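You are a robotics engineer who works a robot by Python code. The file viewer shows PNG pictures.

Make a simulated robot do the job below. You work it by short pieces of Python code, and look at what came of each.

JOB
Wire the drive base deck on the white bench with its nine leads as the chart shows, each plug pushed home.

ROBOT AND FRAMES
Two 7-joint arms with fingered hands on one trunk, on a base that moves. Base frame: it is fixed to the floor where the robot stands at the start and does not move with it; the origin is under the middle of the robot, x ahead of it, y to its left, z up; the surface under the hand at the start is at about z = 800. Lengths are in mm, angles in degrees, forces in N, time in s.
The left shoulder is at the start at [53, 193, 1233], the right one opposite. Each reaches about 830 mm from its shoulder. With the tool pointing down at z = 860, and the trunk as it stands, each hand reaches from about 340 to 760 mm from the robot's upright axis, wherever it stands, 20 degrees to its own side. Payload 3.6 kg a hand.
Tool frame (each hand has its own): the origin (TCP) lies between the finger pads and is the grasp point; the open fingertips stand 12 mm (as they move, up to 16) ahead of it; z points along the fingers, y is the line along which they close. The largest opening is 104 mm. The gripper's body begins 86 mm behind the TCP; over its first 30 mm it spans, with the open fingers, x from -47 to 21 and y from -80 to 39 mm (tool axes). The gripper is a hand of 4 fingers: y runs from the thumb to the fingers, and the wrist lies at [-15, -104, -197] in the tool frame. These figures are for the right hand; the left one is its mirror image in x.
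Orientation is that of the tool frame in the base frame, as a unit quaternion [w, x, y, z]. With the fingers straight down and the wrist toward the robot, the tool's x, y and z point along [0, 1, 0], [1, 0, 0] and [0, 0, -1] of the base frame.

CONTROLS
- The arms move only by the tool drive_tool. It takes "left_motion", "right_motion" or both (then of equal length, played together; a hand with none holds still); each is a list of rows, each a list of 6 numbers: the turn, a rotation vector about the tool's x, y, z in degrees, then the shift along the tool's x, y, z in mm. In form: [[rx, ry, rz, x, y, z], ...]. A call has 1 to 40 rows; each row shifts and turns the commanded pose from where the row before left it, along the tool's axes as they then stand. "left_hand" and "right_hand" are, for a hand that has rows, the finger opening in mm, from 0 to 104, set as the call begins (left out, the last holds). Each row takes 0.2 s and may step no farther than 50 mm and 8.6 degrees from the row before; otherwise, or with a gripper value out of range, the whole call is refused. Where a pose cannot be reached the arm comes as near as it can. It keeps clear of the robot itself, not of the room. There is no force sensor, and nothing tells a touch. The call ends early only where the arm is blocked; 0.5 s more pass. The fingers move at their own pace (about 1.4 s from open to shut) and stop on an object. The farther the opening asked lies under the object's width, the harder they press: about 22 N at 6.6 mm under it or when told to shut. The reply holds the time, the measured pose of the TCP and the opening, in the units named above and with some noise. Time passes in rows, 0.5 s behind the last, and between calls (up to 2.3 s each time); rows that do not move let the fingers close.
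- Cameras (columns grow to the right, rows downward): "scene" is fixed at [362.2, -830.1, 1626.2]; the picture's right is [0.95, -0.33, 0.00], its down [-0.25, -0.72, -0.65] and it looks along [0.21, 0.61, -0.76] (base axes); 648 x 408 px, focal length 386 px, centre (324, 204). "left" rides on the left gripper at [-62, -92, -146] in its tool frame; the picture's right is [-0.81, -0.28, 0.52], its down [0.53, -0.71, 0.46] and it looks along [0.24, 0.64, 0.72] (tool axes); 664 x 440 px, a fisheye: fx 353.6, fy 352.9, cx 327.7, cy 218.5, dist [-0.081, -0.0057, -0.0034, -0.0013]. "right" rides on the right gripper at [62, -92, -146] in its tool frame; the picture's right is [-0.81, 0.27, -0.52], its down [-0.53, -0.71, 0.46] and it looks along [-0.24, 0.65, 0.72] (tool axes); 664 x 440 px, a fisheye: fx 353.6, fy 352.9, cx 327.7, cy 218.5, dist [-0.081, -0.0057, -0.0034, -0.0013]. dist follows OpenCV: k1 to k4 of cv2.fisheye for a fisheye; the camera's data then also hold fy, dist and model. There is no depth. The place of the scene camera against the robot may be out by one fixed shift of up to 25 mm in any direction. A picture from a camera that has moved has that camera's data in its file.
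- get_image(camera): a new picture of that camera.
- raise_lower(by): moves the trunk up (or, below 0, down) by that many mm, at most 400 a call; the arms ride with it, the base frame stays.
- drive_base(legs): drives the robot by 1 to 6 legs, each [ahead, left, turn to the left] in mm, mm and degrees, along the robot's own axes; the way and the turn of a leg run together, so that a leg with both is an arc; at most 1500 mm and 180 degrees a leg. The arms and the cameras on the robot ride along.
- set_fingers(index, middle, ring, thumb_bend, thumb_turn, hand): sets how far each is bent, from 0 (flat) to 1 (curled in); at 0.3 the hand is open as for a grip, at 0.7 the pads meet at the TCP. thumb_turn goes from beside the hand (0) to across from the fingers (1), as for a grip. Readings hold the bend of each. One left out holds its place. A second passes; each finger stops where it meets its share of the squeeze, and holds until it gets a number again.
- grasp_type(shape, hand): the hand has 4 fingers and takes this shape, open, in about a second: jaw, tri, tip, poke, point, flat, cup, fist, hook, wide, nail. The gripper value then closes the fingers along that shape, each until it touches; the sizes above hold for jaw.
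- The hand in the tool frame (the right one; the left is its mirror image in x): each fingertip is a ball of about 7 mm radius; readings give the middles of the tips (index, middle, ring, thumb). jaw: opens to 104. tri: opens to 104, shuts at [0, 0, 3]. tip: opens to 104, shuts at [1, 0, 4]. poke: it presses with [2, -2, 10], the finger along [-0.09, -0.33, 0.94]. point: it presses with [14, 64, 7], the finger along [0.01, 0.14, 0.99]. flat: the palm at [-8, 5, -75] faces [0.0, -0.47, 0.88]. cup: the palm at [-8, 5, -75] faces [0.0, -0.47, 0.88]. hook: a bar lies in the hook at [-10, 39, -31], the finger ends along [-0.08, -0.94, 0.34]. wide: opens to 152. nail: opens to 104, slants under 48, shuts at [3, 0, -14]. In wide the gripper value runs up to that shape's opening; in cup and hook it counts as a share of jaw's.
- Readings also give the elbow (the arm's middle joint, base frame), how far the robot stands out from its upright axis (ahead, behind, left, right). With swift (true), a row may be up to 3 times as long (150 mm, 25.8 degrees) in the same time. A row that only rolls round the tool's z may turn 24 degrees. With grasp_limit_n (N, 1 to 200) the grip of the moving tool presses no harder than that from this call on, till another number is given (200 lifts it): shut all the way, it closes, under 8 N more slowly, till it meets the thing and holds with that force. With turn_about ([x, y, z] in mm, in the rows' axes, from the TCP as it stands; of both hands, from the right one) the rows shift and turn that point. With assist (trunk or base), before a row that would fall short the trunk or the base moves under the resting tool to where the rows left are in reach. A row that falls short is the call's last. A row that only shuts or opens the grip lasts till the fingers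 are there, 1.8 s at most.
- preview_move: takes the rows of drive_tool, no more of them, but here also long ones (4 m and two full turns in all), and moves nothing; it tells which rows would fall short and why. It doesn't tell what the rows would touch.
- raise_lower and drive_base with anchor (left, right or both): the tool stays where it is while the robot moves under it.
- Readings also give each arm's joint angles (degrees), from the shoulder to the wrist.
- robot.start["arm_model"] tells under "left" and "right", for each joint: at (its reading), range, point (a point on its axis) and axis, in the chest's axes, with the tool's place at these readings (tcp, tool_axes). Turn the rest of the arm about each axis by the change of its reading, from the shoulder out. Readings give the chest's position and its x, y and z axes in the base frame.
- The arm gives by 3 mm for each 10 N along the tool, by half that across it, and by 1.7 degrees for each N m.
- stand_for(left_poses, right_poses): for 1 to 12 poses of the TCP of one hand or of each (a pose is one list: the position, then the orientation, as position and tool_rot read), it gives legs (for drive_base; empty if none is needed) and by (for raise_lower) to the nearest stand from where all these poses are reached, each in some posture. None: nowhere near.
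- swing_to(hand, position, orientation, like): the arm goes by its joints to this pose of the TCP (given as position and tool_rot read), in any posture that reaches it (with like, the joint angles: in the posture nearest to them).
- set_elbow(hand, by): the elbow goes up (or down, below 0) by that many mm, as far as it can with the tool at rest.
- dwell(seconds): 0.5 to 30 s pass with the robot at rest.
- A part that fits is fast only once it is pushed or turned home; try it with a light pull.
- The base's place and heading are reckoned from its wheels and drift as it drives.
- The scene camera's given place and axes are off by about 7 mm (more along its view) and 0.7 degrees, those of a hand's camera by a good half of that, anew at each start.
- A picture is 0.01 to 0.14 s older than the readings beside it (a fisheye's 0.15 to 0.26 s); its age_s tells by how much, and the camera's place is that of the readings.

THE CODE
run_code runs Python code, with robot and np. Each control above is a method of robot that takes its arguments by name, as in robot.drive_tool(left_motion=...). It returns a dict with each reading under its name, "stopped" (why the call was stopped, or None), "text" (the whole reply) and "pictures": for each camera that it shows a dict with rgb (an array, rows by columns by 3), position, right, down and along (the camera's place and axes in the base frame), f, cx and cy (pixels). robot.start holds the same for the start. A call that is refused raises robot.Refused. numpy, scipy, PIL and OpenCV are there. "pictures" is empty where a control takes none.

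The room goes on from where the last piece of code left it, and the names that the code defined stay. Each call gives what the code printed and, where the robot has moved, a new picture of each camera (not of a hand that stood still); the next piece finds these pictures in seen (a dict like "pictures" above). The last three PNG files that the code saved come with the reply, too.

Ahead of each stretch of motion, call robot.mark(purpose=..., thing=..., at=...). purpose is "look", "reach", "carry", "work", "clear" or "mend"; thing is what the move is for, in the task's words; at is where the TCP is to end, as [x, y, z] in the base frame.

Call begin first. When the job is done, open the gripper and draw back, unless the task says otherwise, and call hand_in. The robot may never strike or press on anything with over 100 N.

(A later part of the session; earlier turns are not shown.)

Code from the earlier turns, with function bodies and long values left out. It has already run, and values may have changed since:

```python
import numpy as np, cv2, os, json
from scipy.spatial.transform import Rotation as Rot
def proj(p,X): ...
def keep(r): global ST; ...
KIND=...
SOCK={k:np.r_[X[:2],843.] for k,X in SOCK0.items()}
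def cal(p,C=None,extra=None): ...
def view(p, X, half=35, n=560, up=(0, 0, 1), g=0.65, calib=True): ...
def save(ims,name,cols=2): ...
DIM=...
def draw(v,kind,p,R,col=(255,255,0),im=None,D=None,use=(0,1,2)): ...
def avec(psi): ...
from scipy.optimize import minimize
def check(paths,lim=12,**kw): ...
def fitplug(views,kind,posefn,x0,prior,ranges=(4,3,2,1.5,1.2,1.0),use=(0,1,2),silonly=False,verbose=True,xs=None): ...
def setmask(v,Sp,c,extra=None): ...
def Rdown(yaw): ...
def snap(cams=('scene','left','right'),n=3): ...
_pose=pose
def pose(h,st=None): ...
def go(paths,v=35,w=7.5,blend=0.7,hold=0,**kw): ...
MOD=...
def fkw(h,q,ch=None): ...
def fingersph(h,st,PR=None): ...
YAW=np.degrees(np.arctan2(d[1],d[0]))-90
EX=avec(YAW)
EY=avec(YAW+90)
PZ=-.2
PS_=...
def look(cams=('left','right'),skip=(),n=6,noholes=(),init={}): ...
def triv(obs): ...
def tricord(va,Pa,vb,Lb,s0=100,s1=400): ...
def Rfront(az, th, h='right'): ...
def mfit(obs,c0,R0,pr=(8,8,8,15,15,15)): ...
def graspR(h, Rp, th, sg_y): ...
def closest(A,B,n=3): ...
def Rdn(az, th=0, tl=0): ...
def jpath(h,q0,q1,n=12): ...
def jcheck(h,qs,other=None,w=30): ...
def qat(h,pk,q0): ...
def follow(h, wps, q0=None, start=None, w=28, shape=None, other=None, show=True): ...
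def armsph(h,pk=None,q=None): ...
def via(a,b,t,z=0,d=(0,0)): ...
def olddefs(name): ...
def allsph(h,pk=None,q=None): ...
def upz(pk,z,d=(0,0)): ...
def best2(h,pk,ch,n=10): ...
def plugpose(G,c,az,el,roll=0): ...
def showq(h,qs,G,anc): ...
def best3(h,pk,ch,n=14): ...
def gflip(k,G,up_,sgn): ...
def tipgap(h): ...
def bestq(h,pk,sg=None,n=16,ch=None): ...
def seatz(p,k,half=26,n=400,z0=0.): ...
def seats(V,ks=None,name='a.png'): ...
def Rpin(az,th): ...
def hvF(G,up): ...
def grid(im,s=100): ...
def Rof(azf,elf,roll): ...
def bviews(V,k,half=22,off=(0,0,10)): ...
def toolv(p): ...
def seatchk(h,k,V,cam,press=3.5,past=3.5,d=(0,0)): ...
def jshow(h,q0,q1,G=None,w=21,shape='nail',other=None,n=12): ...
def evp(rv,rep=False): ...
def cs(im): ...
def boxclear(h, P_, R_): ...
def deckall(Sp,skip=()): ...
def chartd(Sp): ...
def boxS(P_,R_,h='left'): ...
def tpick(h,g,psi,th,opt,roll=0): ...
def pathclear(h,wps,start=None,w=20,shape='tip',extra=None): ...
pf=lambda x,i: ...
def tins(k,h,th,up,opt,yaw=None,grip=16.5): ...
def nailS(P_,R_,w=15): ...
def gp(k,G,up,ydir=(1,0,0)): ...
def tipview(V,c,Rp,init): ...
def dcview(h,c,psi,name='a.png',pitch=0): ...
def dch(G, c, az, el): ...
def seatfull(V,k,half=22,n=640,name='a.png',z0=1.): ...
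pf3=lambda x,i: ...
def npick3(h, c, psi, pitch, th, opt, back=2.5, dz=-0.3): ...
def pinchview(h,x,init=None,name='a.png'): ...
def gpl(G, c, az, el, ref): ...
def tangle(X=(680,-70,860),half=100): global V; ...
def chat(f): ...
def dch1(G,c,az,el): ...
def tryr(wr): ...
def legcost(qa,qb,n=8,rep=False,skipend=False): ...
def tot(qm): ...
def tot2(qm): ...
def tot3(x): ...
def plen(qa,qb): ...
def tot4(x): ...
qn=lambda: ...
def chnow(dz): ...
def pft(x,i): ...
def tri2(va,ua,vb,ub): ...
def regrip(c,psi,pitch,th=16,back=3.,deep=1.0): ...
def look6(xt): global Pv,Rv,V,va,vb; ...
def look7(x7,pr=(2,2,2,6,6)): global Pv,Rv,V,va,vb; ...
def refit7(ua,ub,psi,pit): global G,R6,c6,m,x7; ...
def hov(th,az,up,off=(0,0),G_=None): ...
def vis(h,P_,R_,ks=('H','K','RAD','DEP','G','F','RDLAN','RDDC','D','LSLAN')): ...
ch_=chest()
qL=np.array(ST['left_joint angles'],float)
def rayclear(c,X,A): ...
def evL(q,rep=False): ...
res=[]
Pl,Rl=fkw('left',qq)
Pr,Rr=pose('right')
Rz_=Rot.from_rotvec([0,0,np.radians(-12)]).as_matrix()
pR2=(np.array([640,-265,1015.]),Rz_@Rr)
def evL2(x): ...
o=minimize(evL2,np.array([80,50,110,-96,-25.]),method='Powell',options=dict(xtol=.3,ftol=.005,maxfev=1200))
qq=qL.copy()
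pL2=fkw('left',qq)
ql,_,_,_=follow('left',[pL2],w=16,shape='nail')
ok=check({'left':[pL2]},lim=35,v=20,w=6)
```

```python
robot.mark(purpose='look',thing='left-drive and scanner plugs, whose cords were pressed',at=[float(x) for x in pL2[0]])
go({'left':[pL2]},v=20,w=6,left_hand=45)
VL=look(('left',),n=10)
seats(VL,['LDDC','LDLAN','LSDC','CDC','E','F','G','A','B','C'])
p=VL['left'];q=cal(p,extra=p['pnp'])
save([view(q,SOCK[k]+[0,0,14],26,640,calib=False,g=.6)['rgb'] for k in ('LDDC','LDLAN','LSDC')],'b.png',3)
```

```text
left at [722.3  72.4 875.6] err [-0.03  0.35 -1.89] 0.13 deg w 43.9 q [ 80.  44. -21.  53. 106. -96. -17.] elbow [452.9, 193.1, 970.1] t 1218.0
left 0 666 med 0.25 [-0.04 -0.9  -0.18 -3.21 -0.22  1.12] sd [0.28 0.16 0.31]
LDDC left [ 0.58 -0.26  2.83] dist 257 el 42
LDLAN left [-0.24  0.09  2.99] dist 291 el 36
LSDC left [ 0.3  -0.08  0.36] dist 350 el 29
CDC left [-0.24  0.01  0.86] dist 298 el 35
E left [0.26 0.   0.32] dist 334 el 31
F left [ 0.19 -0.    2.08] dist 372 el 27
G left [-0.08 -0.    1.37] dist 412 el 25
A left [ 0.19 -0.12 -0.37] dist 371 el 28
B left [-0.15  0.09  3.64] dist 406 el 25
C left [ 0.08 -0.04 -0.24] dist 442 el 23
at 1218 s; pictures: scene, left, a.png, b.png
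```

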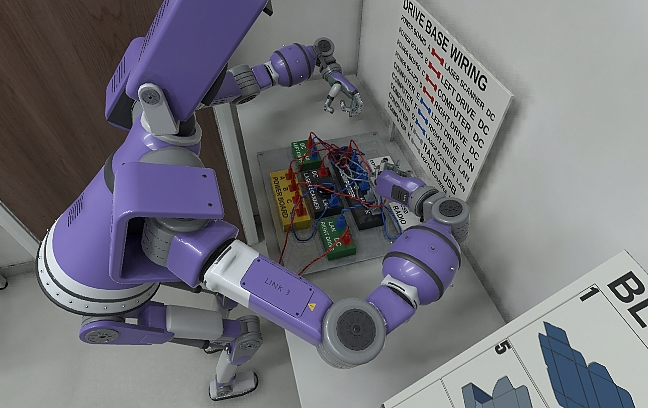

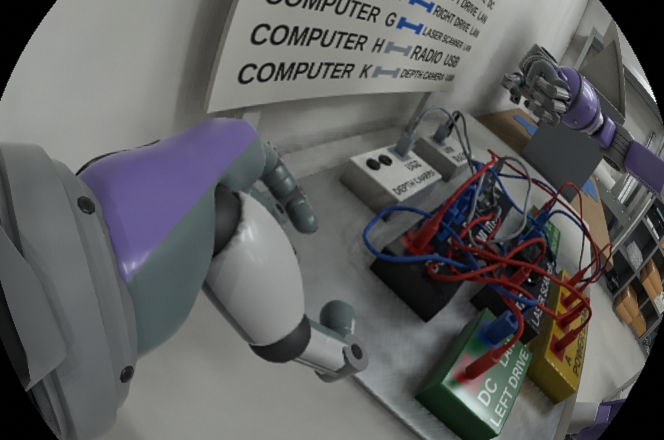

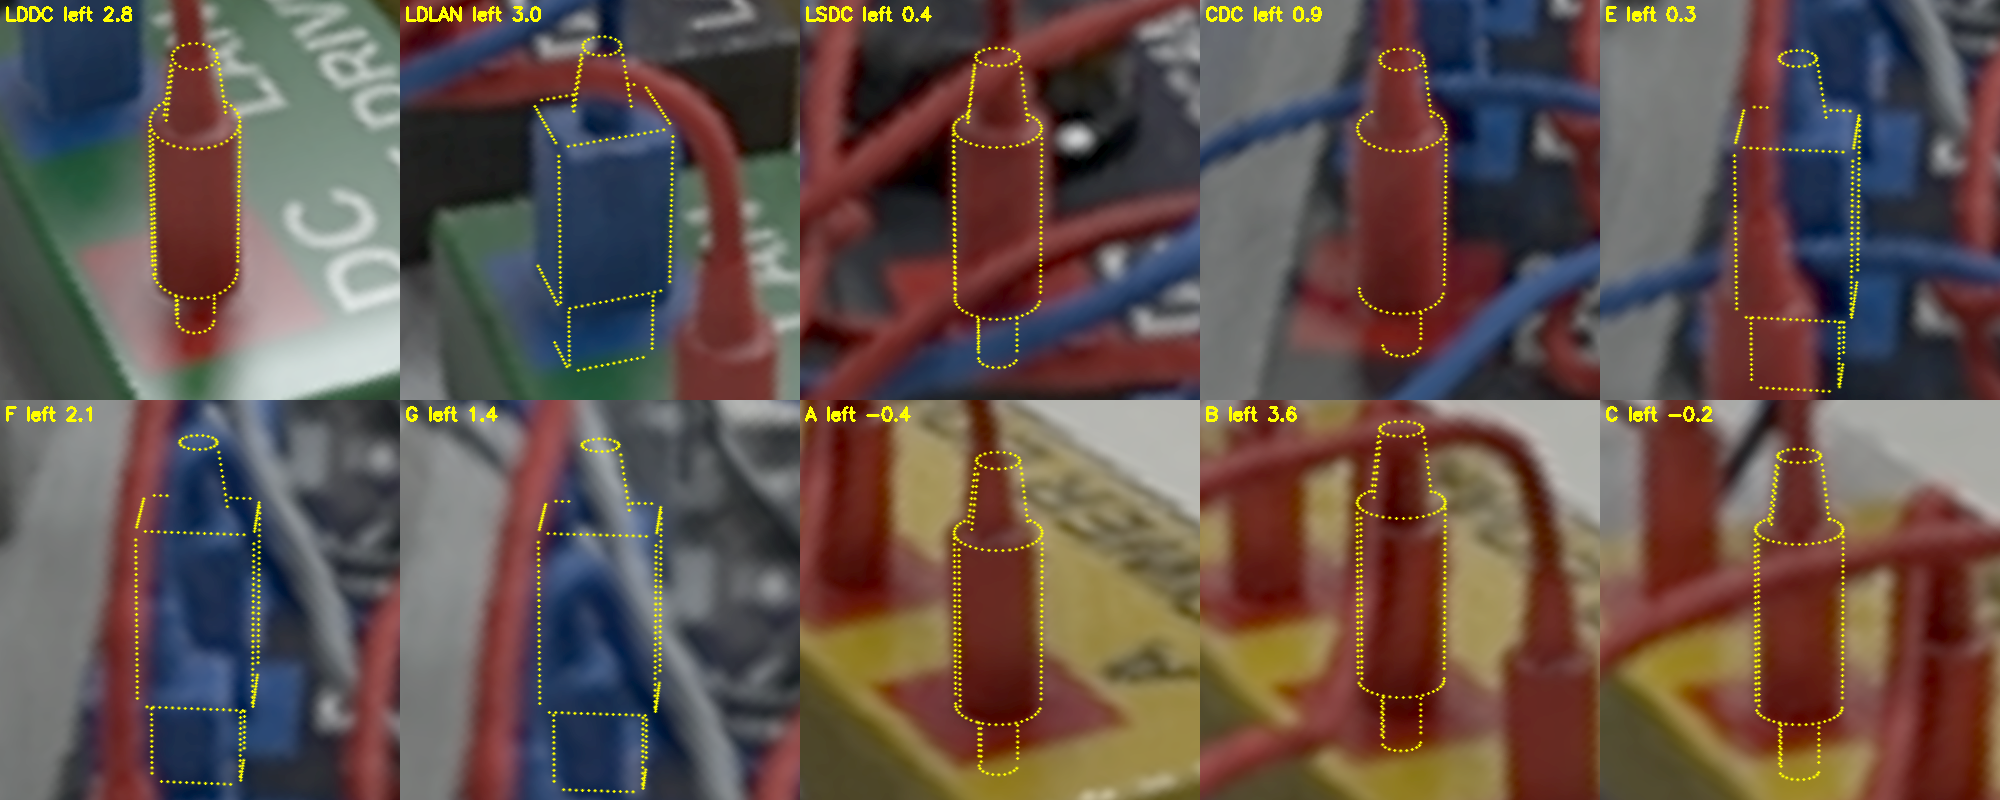

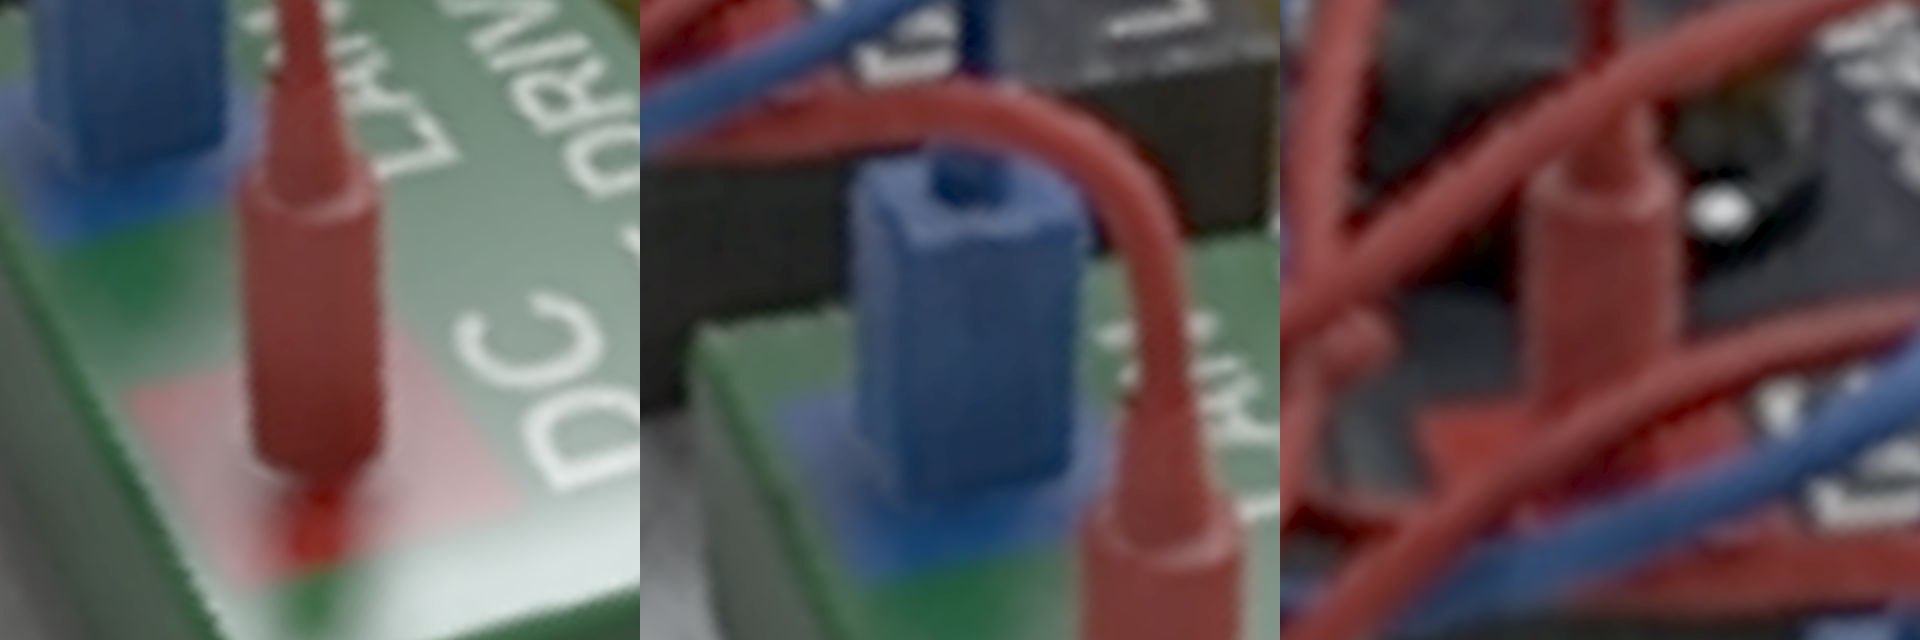

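```python
print(PS_,PZ)
def plate(k):
    a,b=PS_[KIND[k]];C_=[SOCK[k]+sa*a*EX+sb*b*EY+[0,0,PZ] for sa,sb in((1,1),(1,-1),(-1,-1),(-1,1),(1,1))]
    return np.array([c0+(c1-c0)*t for c0,c1 in zip(C_[:-1],C_[1:]) for t in np.linspace(0,1,14)])
ims=[];ims2=[]
for k in ('LDDC','LDLAN','A'):
    v=view(q,SOCK[k]+[0,0,14],26,640,calib=False,g=.6);im=draw(v,KIND[k],SOCK[k]+[0,0,13],Rdown(YAW)).copy()
    for u in proj(v,plate(k)): cv2.circle(im,(int(round(u[0])),int(round(u[1]))),1,(0,255,255),-1)
    ims.append(im);ims2.append(v['rgb'])
save(ims+ims2,'a.png',3)
for k in ('LDDC','LDLAN','A','CDC','LSDC'): seatfull(VL,k,name='c.png')
```

```text
{'DC': (np.float64(12.887645331005015), np.float64(13.077663438720277)), 'LAN': (np.float64(13.172345124432526), np.float64(13.184680960072043)), 'USB': (np.float64(12.912604915054228), np.float64(13.062634170298379))} -0.2
LDDC offset, top lean [ 0.31  0.07  2.4   0.85 -2.6 ]
LDLAN offset, top lean [-0.39  0.17  1.76 -2.31 -2.8 ]
A offset, top lean [ 0.3  -0.23 -0.88  0.69 -2.63]
CDC offset, top lean [-0.54  0.01  1.51  0.58  1.13]
LSDC offset, top lean [ 0.22 -0.03  0.22  1.18  0.23]
at 1218 s; pictures: a.png, c.png
```

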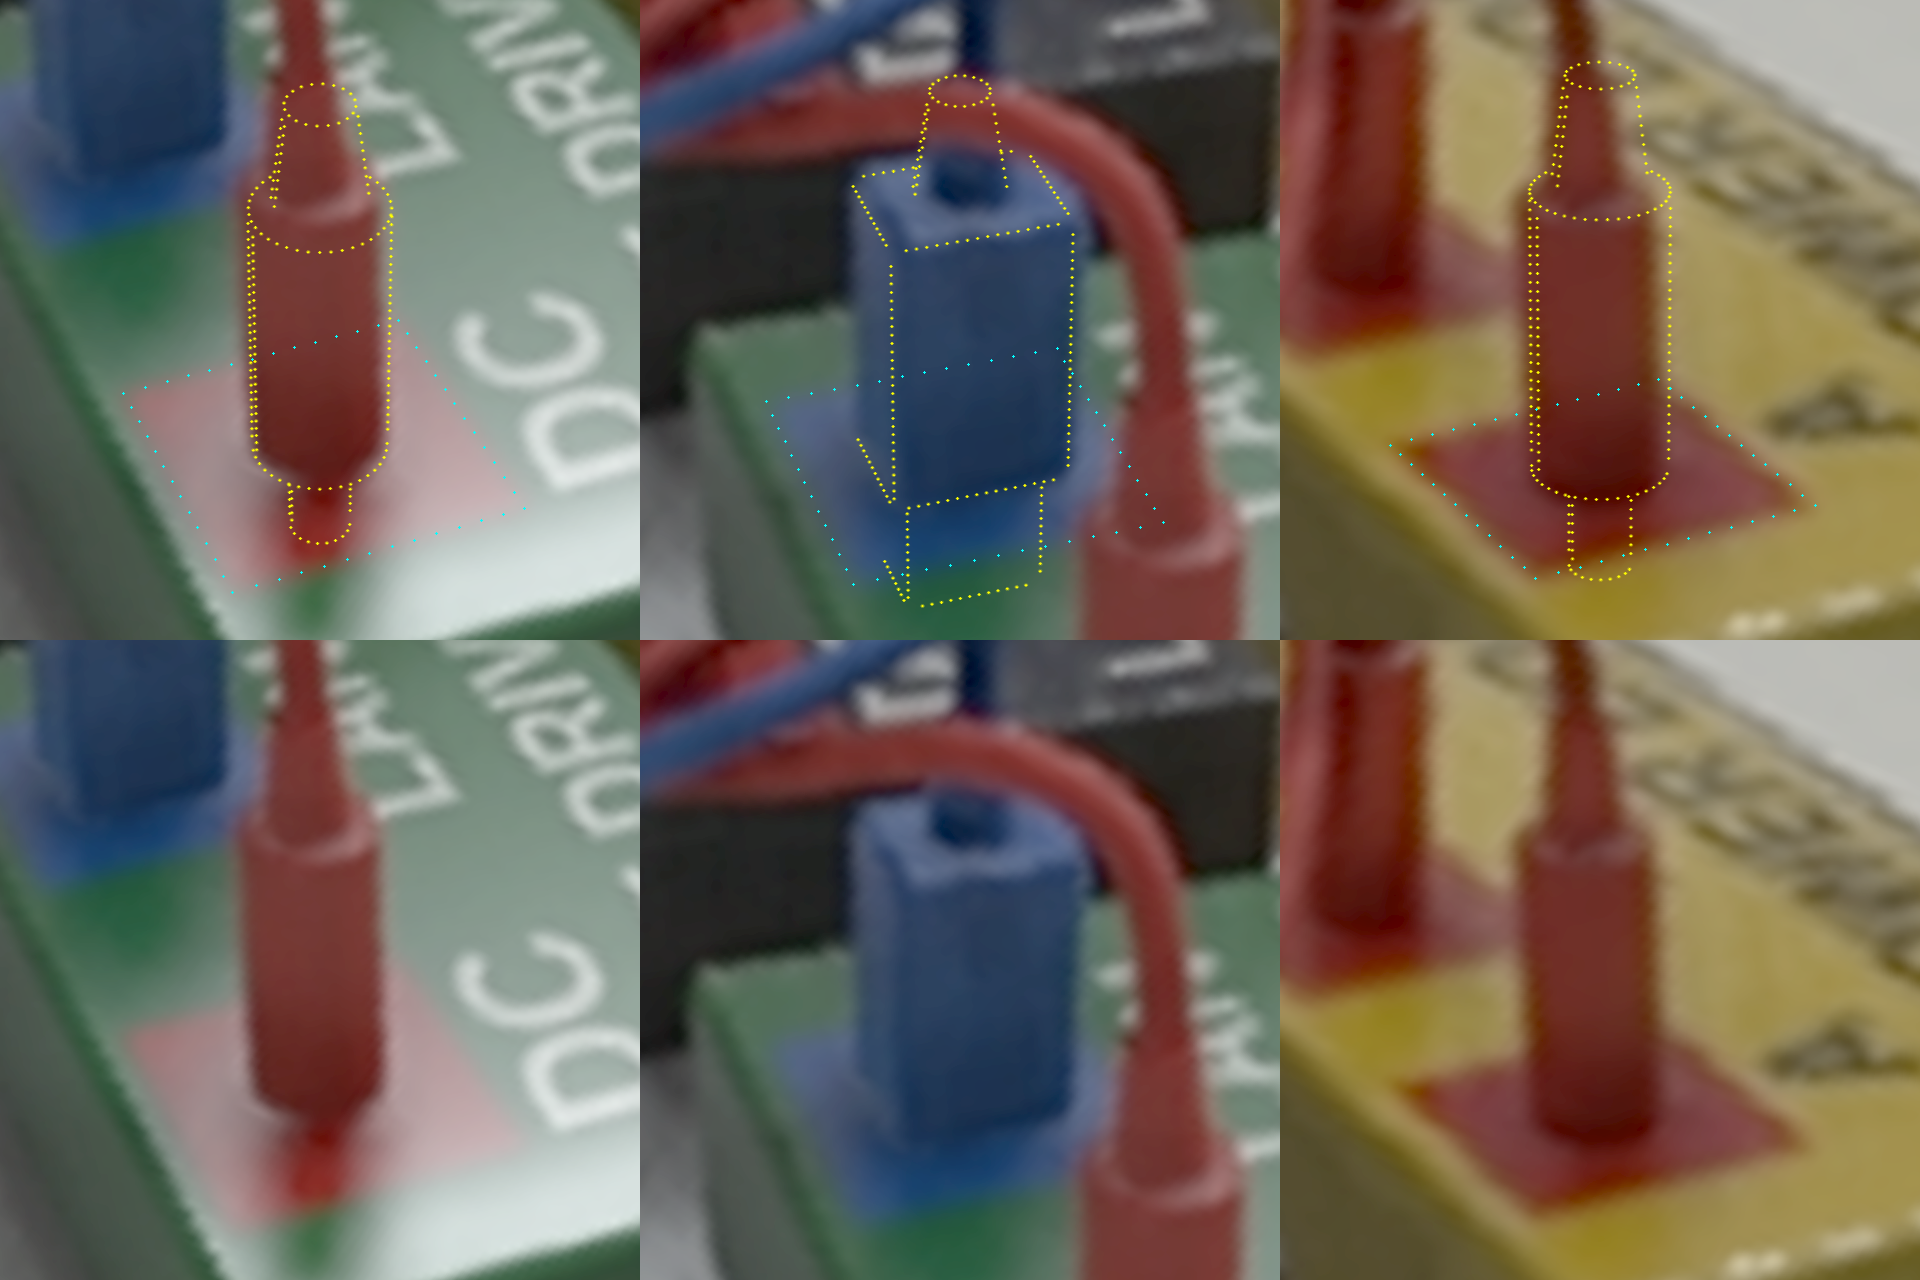

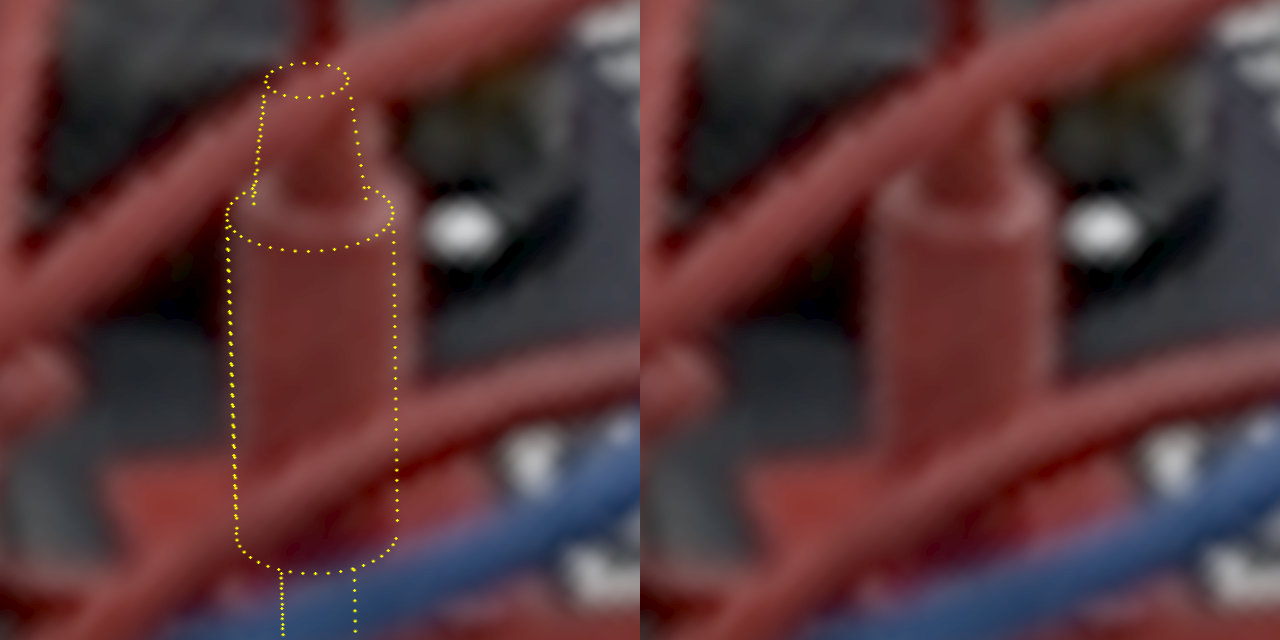

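```python
print(_pose('left'),MOD)
PC=np.array([-3.6,-1.5,-14.6])
def pin(az,th,X,back=0,roll=0):
    z=np.cos(np.radians(th))*avec(az)+np.sin(np.radians(th))*np.array([0,0,-1.]);y=avec(az+90);R=np.c_[np.cross(y,z),y,z];return X-R@PC-back*z,R
XP=SOCK['LDDC']+[0.3,-0.8,17.5]
for az in (-110,-120,-130,-140):
    for th in (22,32):
        a,b=pin(az,th,XP,40),pin(az,th,XP);print(az,th,deckall(nailS(*b,24),skip=('LDDC',)),end=' ')
        follow('left',[a,b],w=24,shape='nail')
```

```text
(array([722.3,  72.4, 875.6]), array([[ 0.3 ,  0.83, -0.46],
       [ 0.5 , -0.55, -0.67],
       [-0.81, -0.03, -0.58]])) [(-54, 15, -205, 72), (40, 110, -102, 8), (38, 110, -252, -162), (-153, -84, 38, 138), (-154, -74, -141, 9), (-155, -87, -269, -171), (-239, -169, -160, 30)]
-110 22 {'mod': (-1, 7)} n 7 err 0.1 margin 19 {'door': -18, 'bench': 26, 'deck': -6} body 252 other 999 q [ 29  52   1  98 122 -67  -3] elbow [280. 228. 913.]
-110 32 {'mod': (3, 7)} n 7 err 0.1 margin 20 {'door': -40, 'bench': 32, 'deck': -2} body 252 other 999 q [ 28  56   1 104 116 -63  -1] elbow [278. 242. 932.]
-120 22 {'mod': (3, 7)} n 7 err 0.0 margin 19 {'door': -4, 'bench': 26, 'deck': -3} body 252 other 999 q [ 39  50  -5  90 122 -79  -7] elbow [316. 221. 911.]
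-120 32 {'mod': (5, 2)} n 7 err 0.1 margin 19 {'door': -26, 'bench': 32, 'deck': -1} body 252 other 999 q [ 39  54  -5  96 117 -75  -7] elbow [311. 234. 926.]
-130 22 {'mod': (5, 2)} n 7 err 0.0 margin 19 {'door': 19, 'bench': 26, 'deck': 1} body 252 other 999 q [ 49  48 -11  82 122 -90 -10] elbow [351. 210. 911.]
-130 32 {'mod': (5, 2)} n 7 err 0.0 margin 19 {'door': 0, 'bench': 32, 'deck': 3} body 252 other 999 q [ 48  51 -11  89 117 -86 -11] elbow [344. 223. 923.]
-140 22 {'mod': (6, 2)} n 7 err 0.0 margin 10 {'door': 44, 'bench': 20, 'deck': 3} body 251 other 999 q [  58   45  -17   74  120 -101  -14] elbow [386. 195. 914.]
-140 32 {'mod': (5, 2), 'LDLAN': (18, 4)} n 7 err 0.0 margin 14 {'door': 29, 'bench': 31, 'deck': 3} body 252 other 999 q [ 57  48 -17  81 116 -96 -16] elbow [377. 208. 923.]
at 1218 s; pictures: none, as the robot has not moved
```

```python
S1=snap(('scene',),6)['scene']
X=np.array([635,0,870.])
va=view(q,X,65,900,calib=False,g=.6);vb=view(cal(S1),X,65,900,calib=False,g=.6)
ims=[]
b=pin(-143,27,XP);Sp=nailS(*b,24)
for v in (va,vb):
    im=v['rgb'].copy()
    for s in Sp[:12]:
        u=proj(v,s[:3]);r=np.linalg.norm(proj(v,s[:3]+v['right']*s[3])-u);cv2.circle(im,(int(u[0]),int(u[1])),int(r),(0,255,255),1)
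    u=proj(v,SOCK['LDDC']+[0,0,35]);cv2.circle(im,(int(u[0]),int(u[1])),4,(255,255,0),-1)
    ims.append(im)
save(ims,'a.png')
```

```text
at 1218 s; pictures: a.png
```

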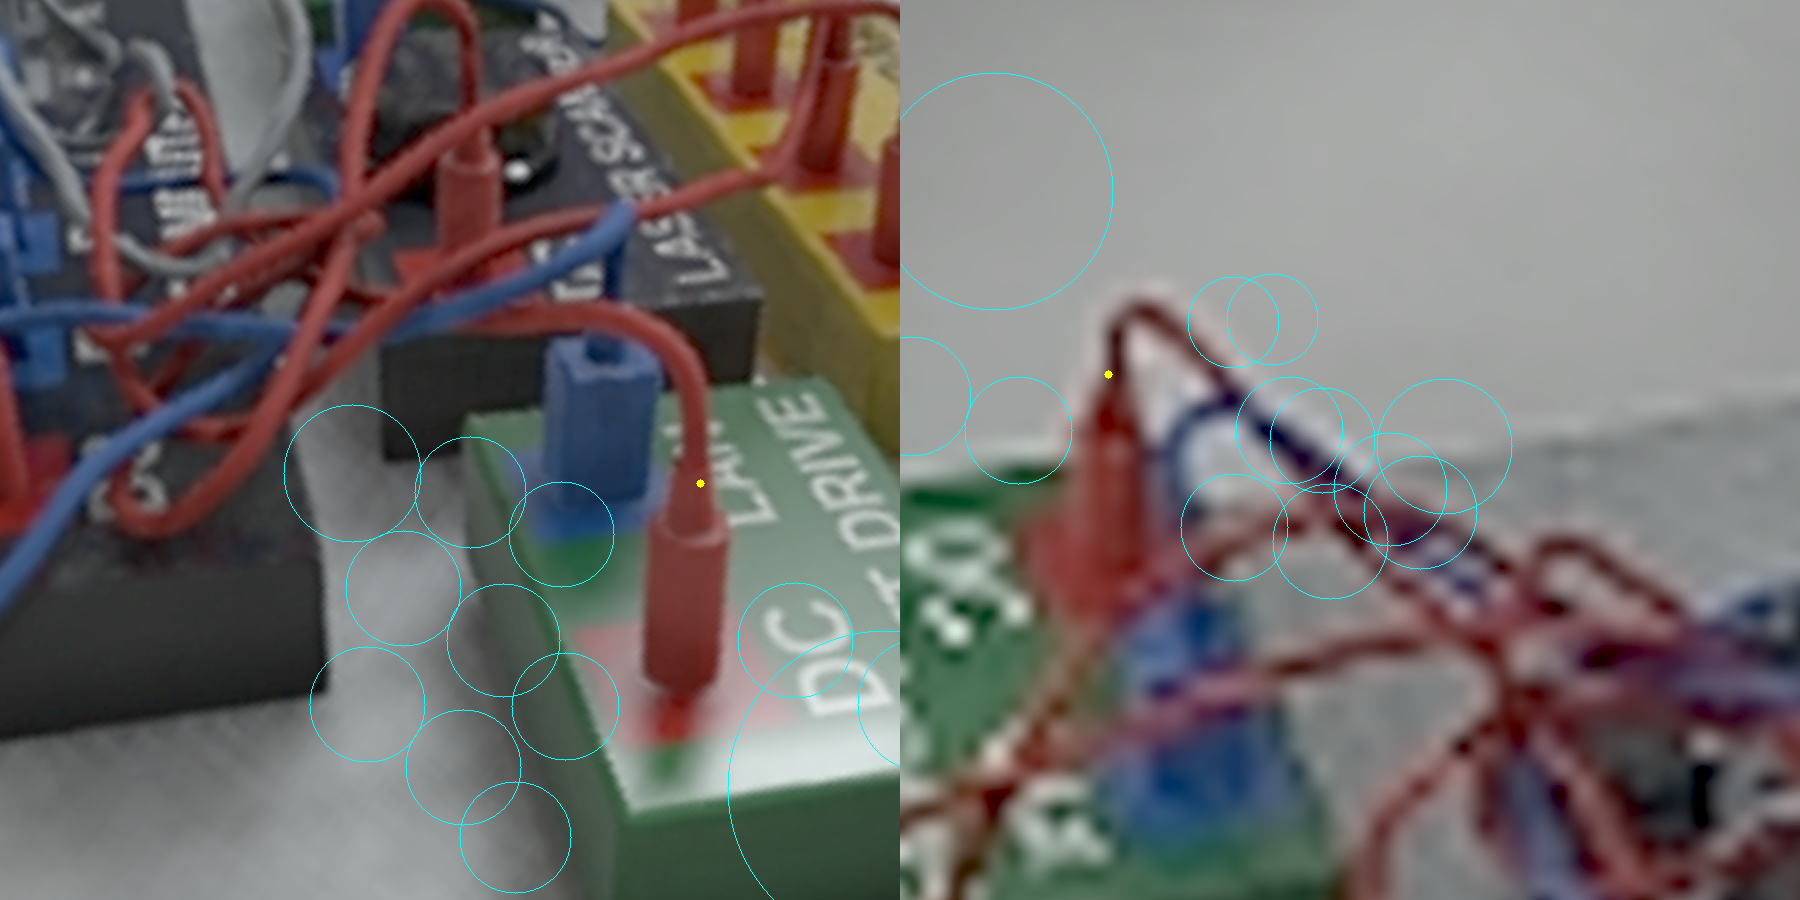

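```python
pre=pin(-143,27,XP,35);fin=pin(-143,27,XP)
follow('left',[pre,fin],w=24,shape='nail')
if check({'left':[pre]},lim=30,v=22,w=6):
    robot.mark(purpose='reach',thing='red plug in LEFT DRIVE DC, to press it fully home',at=[float(x) for x in fin[0]])
    go({'left':[pre]},v=22,w=6,left_hand=24)
    VL2=look(('left',),n=10,init={'left':VL['left']['pnp']})
    p=VL2['left'];q2=cal(p,extra=p['pnp']);print(proj(q2,SOCK['LDDC']),ST['left_fingertips'])
    seatfull(VL2,'LDDC',name='b.png')
    Pv,Rv=toolv(p);print('vis-kin',Pv-_pose('left')[0])
```

```text
n 7 err 0.0 margin 10 {'door': 43, 'bench': 23, 'deck': 3} body 251 other 999 q [  60   45  -19   75  118 -101  -17] elbow [392. 197. 920.]
left max err 0.0 q end [  68.   44.  -20.   66.  116. -106.  -18.] elbow [418. 191. 934.] wrist [706. 226. 939.]
  clear {'left': 85, 'door': 48, 'back': 99, 'chart': 74, 'poster': 733, 'bench': 34, 'deck': 28} q6 max 106 worst elbow y 236
rows 7 between arms 277
left at [622.9  31.3 862.8] err [ 0.12 -1.2   0.02] 0.33 deg w 23.7 q [  68.   45.  -22.   66.  117. -105.  -18.] elbow [417.4, 193.8, 936.5] t 1219.7
left 0 537 med 0.33 [-0.15 -0.25  0.69 -1.65  1.35  0.2 ] sd [0.27 0.18 0.31]
[340.77 302.65] [[-2.9, 19.0, -13.8], [8.9, -4.0, -46.6], [24.6, -6.6, -54.8], [-1.8, -20.1, -15.0]]
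Traceback (most recent call last):
  File "code800", line 8, in <module>
    seatfull(VL2,'LDDC',name='b.png')
    ~~~~~~~~^^^^^^^^^^^^^^^^^^^^^^^^^
  File "code679", line 10, in seatfull
    x=fitplug(vs,kind,pf_,np.array([0,0,z0,0,0.]),(.4,.4,3,3,3),ranges=(2.5,2,1.5,1.2,1),verbose=False);c,R,_=pf_(x,0);print(k,'offset, top lean',x.round(2))
  File "code40", line 34, in fitplug
    o=least_squares(f,x,max_nfev=15);x=o.x
  File "code40", line 33, in f
    return np.r_[np.concatenate(o),(x-x0)/prior]
                 ~~~~~~~~~~~~~~^^^
ValueError: need at least one array to concatenate
at 1220 s; pictures: scene, left
```

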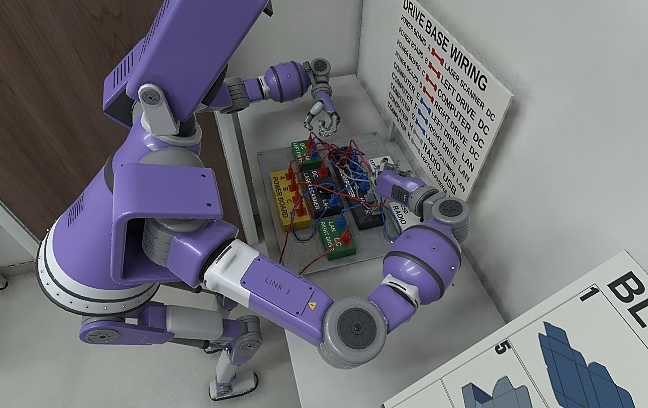

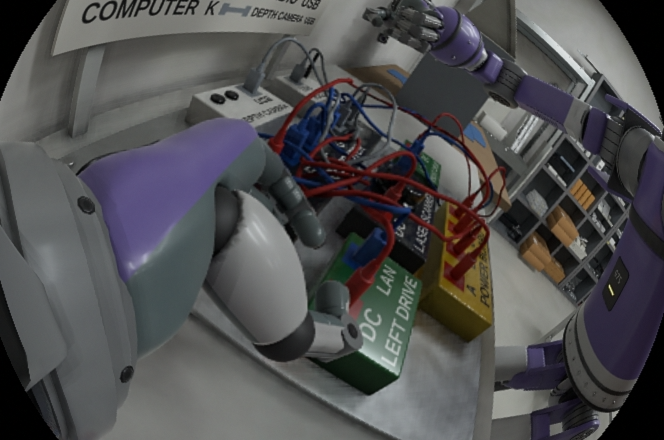

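```python
def topfit(p,k='LDDC',x0=(0,0,1,0,-2),name='b.png',half=24):
    kind=KIND[k];D=DIM[kind];qq_=cal(p,extra=p['pnp']);Pv,Rv=toolv(p);v=view(qq_,SOCK[k]+[0,0,20],half,760,calib=False,g=.6);setmask(v,fingersph('left',p['st'],(Pv,Rv)),SOCK[k]+[0,0,15])
    def pf_(x,i):
        dR=Rot.from_rotvec(np.radians([-x[4],x[3],0])).as_matrix();return SOCK[k]+x[:3]+dR@[0,0,D['L']/2],dR@Rdown(YAW),None
    x=fitplug([v],kind,pf_,np.array(x0,float),(.3,.3,3,2,2),ranges=(2.5,2,1.5,1.2,1),verbose=False);c,R,_=pf_(x,0);print(k,x.round(2),'vis-kin',(Pv-_pose('left',p['st'])[0]).round(2),'el %.0f'%-np.degrees(np.arcsin(v['along'][2])),'az %.0f'%np.degrees(np.arctan2(v['along'][1],v['along'][0])))
    im=draw(v,kind,SOCK[k]+[0,0,13],Rdown(YAW)).copy()
    for u in proj(v,plate(k)): cv2.circle(im,(int(round(u[0])),int(round(u[1]))),1,(0,255,255),-1)
    save([v['rgb'],im],name);return x,Pv,Rv,v
x0_,Pv,Rv,v0_=topfit(VL2['left'])
```

```text
LDDC [-0.08  0.18  3.55  2.08  0.17] vis-kin [0.42 1.78 0.63] el 38 az -105
at 1220 s; pictures: b.png
```

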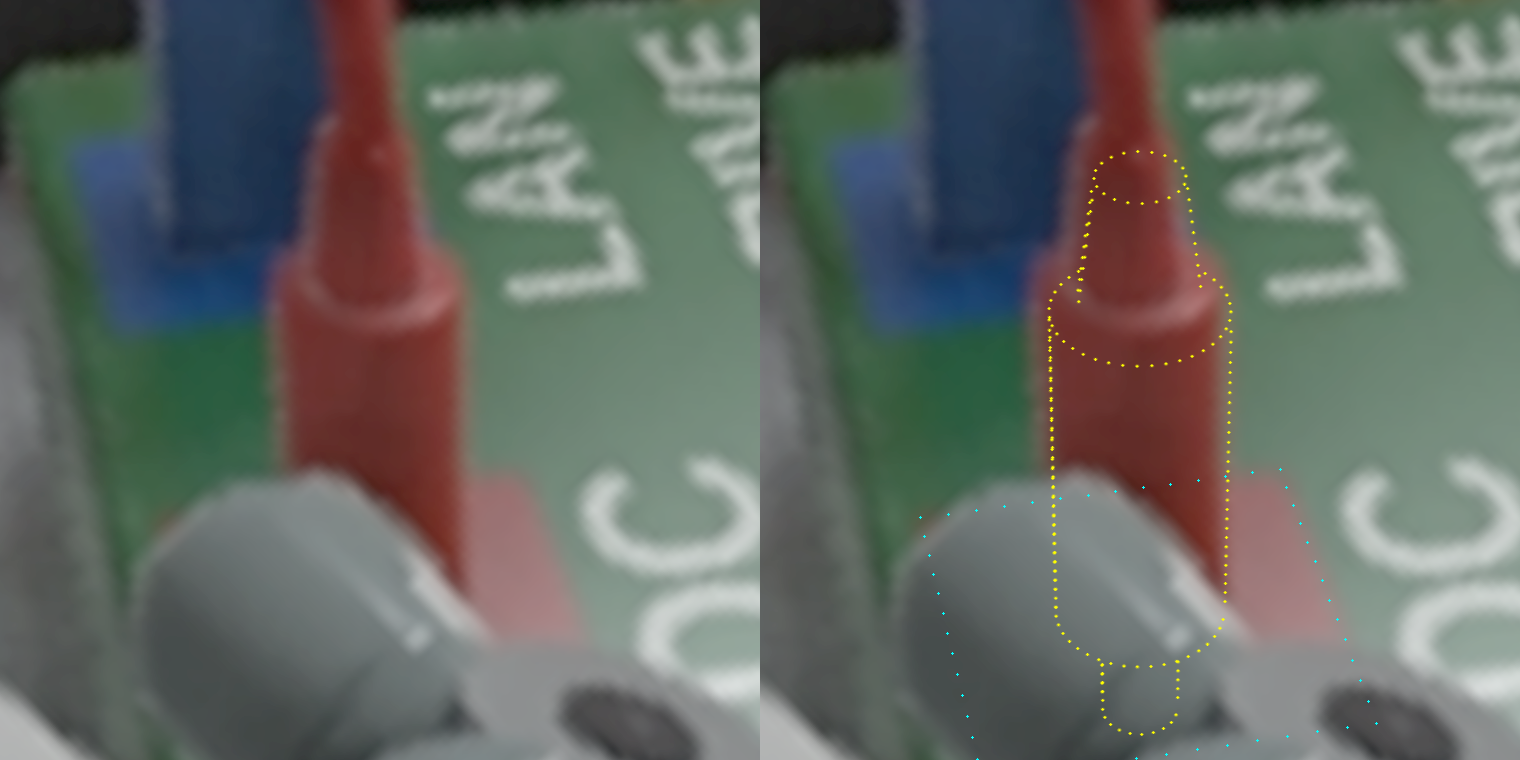

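```python
XP=SOCK['LDDC']+[0.6,-0.9,18.5];fin=pin(-143,27,XP);fin=(fin[0]-[0.54,0.58,0.65],fin[1])
go({'left':[fin]},v=9,w=6)
VL3=look(('left',),n=10,init={'left':VL2['left']['pnp']})
x1_,Pv,Rv,v1_=topfit(VL3['left'])
F=np.array(ST['left_fingertips']);print('tips-mid minus plug axis, tool axes',(Rv.T@(Pv+Rv@((F[0]+F[3])/2)-XP)).round(1),F[[0,3]])
```

```text
left at [597.7  13.5 845.8] err [ 0.06  0.45 -1.44] 0.40 deg w 23.7 q [  60.   46.  -20.   76.  118. -100.  -17.] elbow [392.0, 202.1, 923.2] t 1221.2
left 0 530 med 0.34 [-0.05  0.01 -0.03 -1.32  0.2   1.01] sd [0.23 0.18 0.27]
LDDC [-0.15  0.09  2.51  0.95 -1.43] vis-kin [-2.19  0.4   1.55] el 39 az -97
tips-mid minus plug axis, tool axes [ 0.7 -0.8  2.2] [[ -2.9  19.  -13.8]
 [ -1.8 -20.1 -15. ]]
at 1221 s; pictures: scene, left, b.png
```

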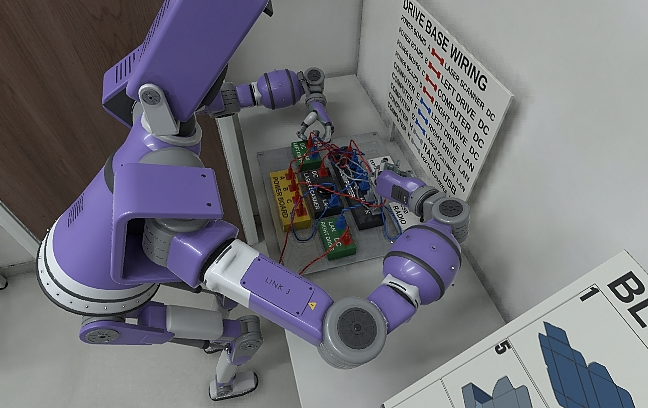

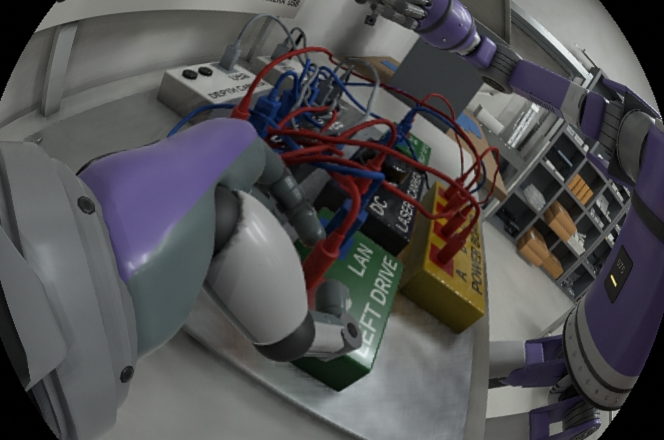

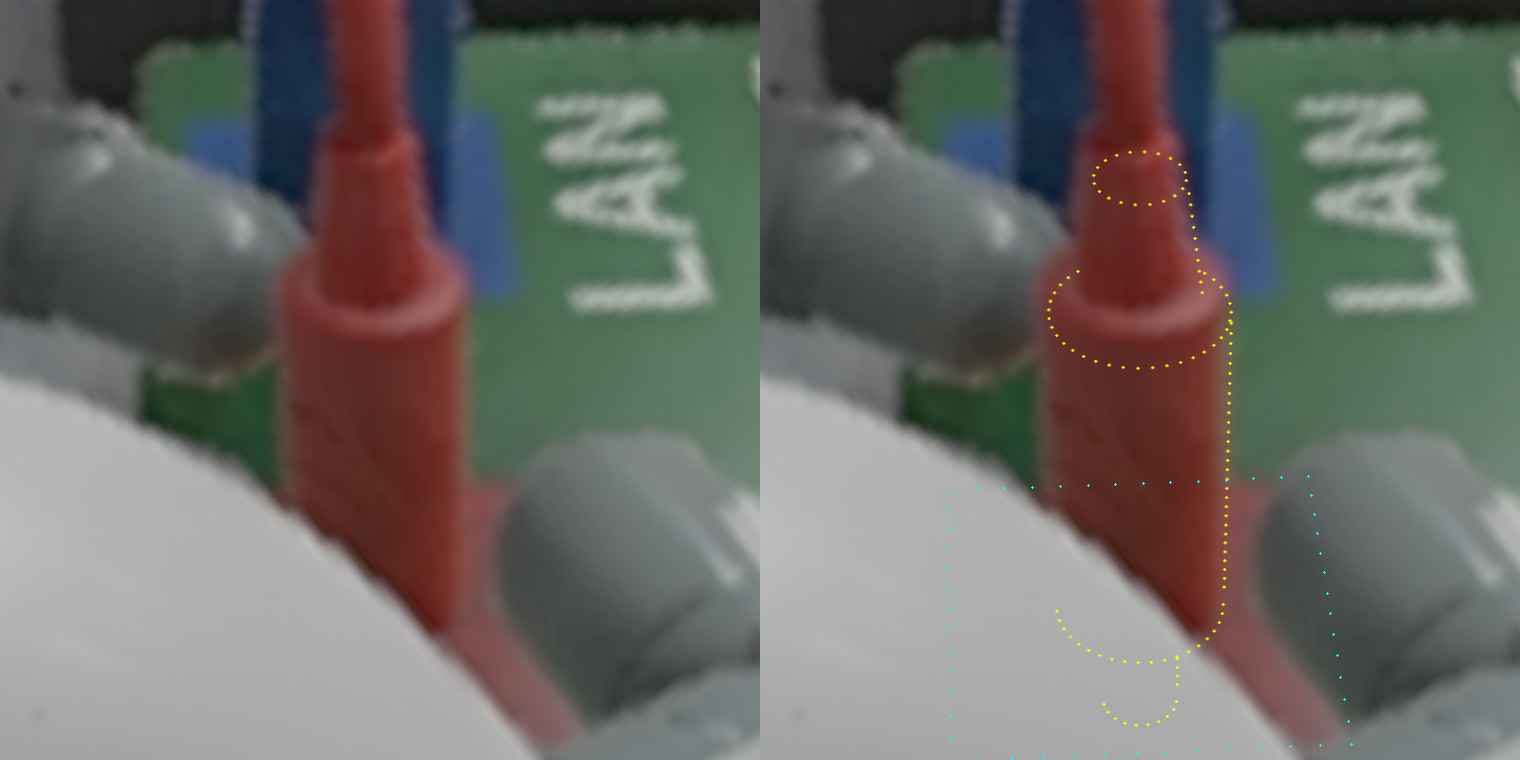

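```python
P_,R_=pose('left');P1=P_+2.0*avec(37)+0.3*R_[:,1]
robot.mark(purpose='work',thing='press the red plug home in LEFT DRIVE DC and try it with a light pull',at=[float(x) for x in P1+[0,0,-2]])
go({'left':[(P1,R_)]},v=2,hold=4,left_hand=0,grasp_limit_n=200)
print(tipgap('left'),ST['left_fingertips'])
VL4=look(('left',),n=8,init={'left':VL3['left']['pnp']});x2_,Pv,Rv,v2_=topfit(VL4['left'],name='a.png')
```

```text
left at [598.4  12.9 845.7] err [-1.01 -1.12 -1.54] 0.37 deg w 6.2 q [  61.   46.  -20.   75.  118. -100.  -17.] elbow [394.1, 199.8, 921.7] t 1224.0
18.9 [[-4.8, 8.9, -14.5], [8.7, -2.5, -58.7], [25.0, -4.0, -66.0], [-2.6, -9.8, -16.3]]
left 0 541 med 0.36 [-0.03 -0.   -0.01 -2.32 -0.01  0.6 ] sd [0.22 0.17 0.27]
LDDC [0.07 0.1  2.28 3.17 1.62] vis-kin [-2.42  0.59  0.19] el 39 az -97
at 1224 s; pictures: scene, left, a.png
```

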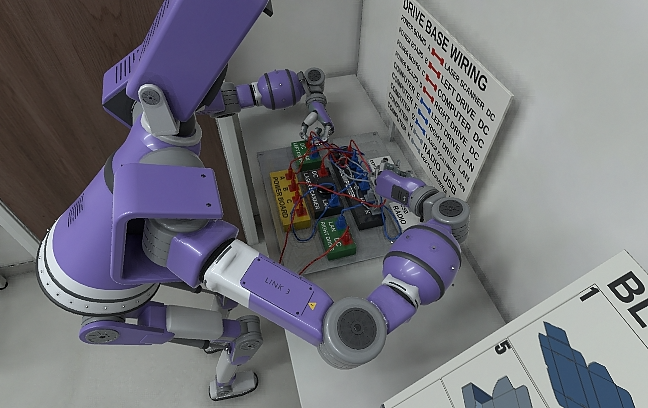

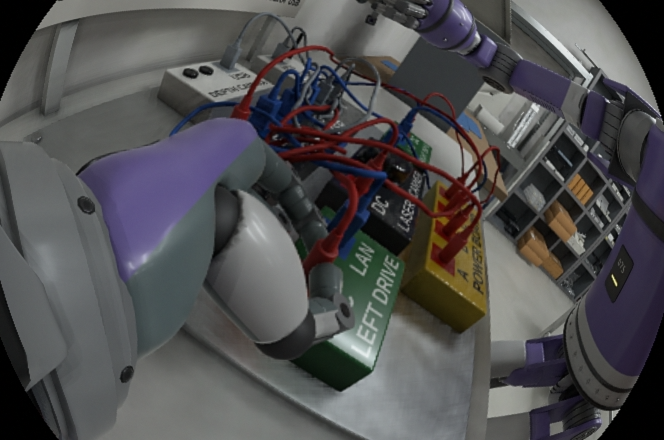

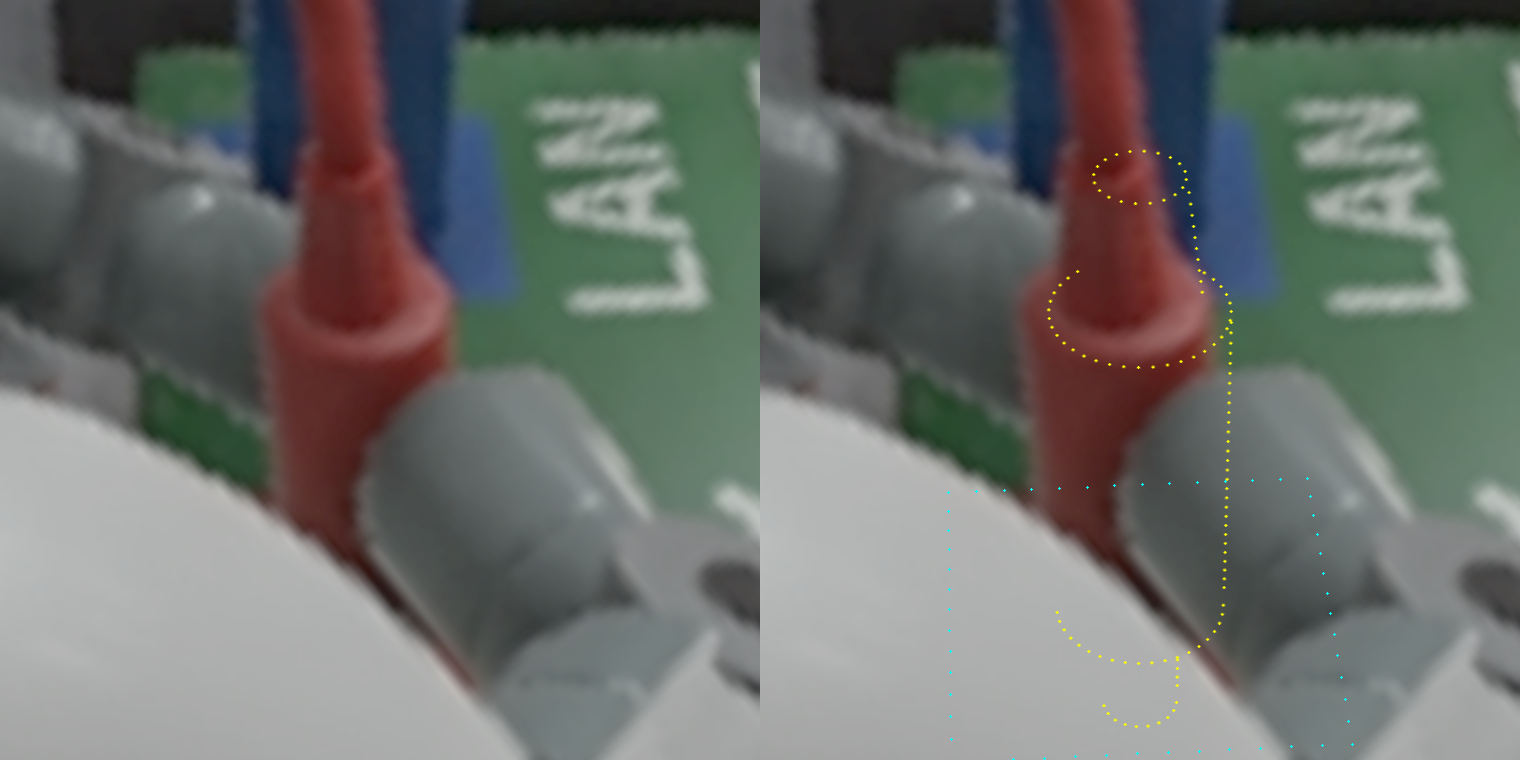

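```python
P_,R_=pose('left');go({'left':[(P_+[-1.0,-0.7,-7.5],R_)]},v=1.9)
print(tipgap('left'),ST['left_fingertips'])
VL5=look(('left',),n=8,init={'left':VL4['left']['pnp']});x3_,Pv,Rv,v3_=topfit(VL5['left'],x0=(0,0,1,1,0),name='a.png')
```

```text
left at [597.2  11.8 842.9] err [-1.21 -1.52  3.16] 0.44 deg w 6.7 q [  60.   46.  -20.   75.  118. -100.  -18.] elbow [392.4, 197.9, 922.7] t 1225.3
19.2 [[-4.8, 8.9, -14.5], [8.7, -2.5, -58.7], [25.0, -4.0, -66.0], [-4.7, -10.2, -16.5]]
left 0 551 med 0.34 [ 0.03  0.12 -0.07 -1.64  0.6   0.39] sd [0.21 0.16 0.25]
LDDC [-0.04  0.05  1.24  2.49  0.37] vis-kin [-1.55  0.93  0.17] el 38 az -97
at 1225 s; pictures: scene, left, a.png
```

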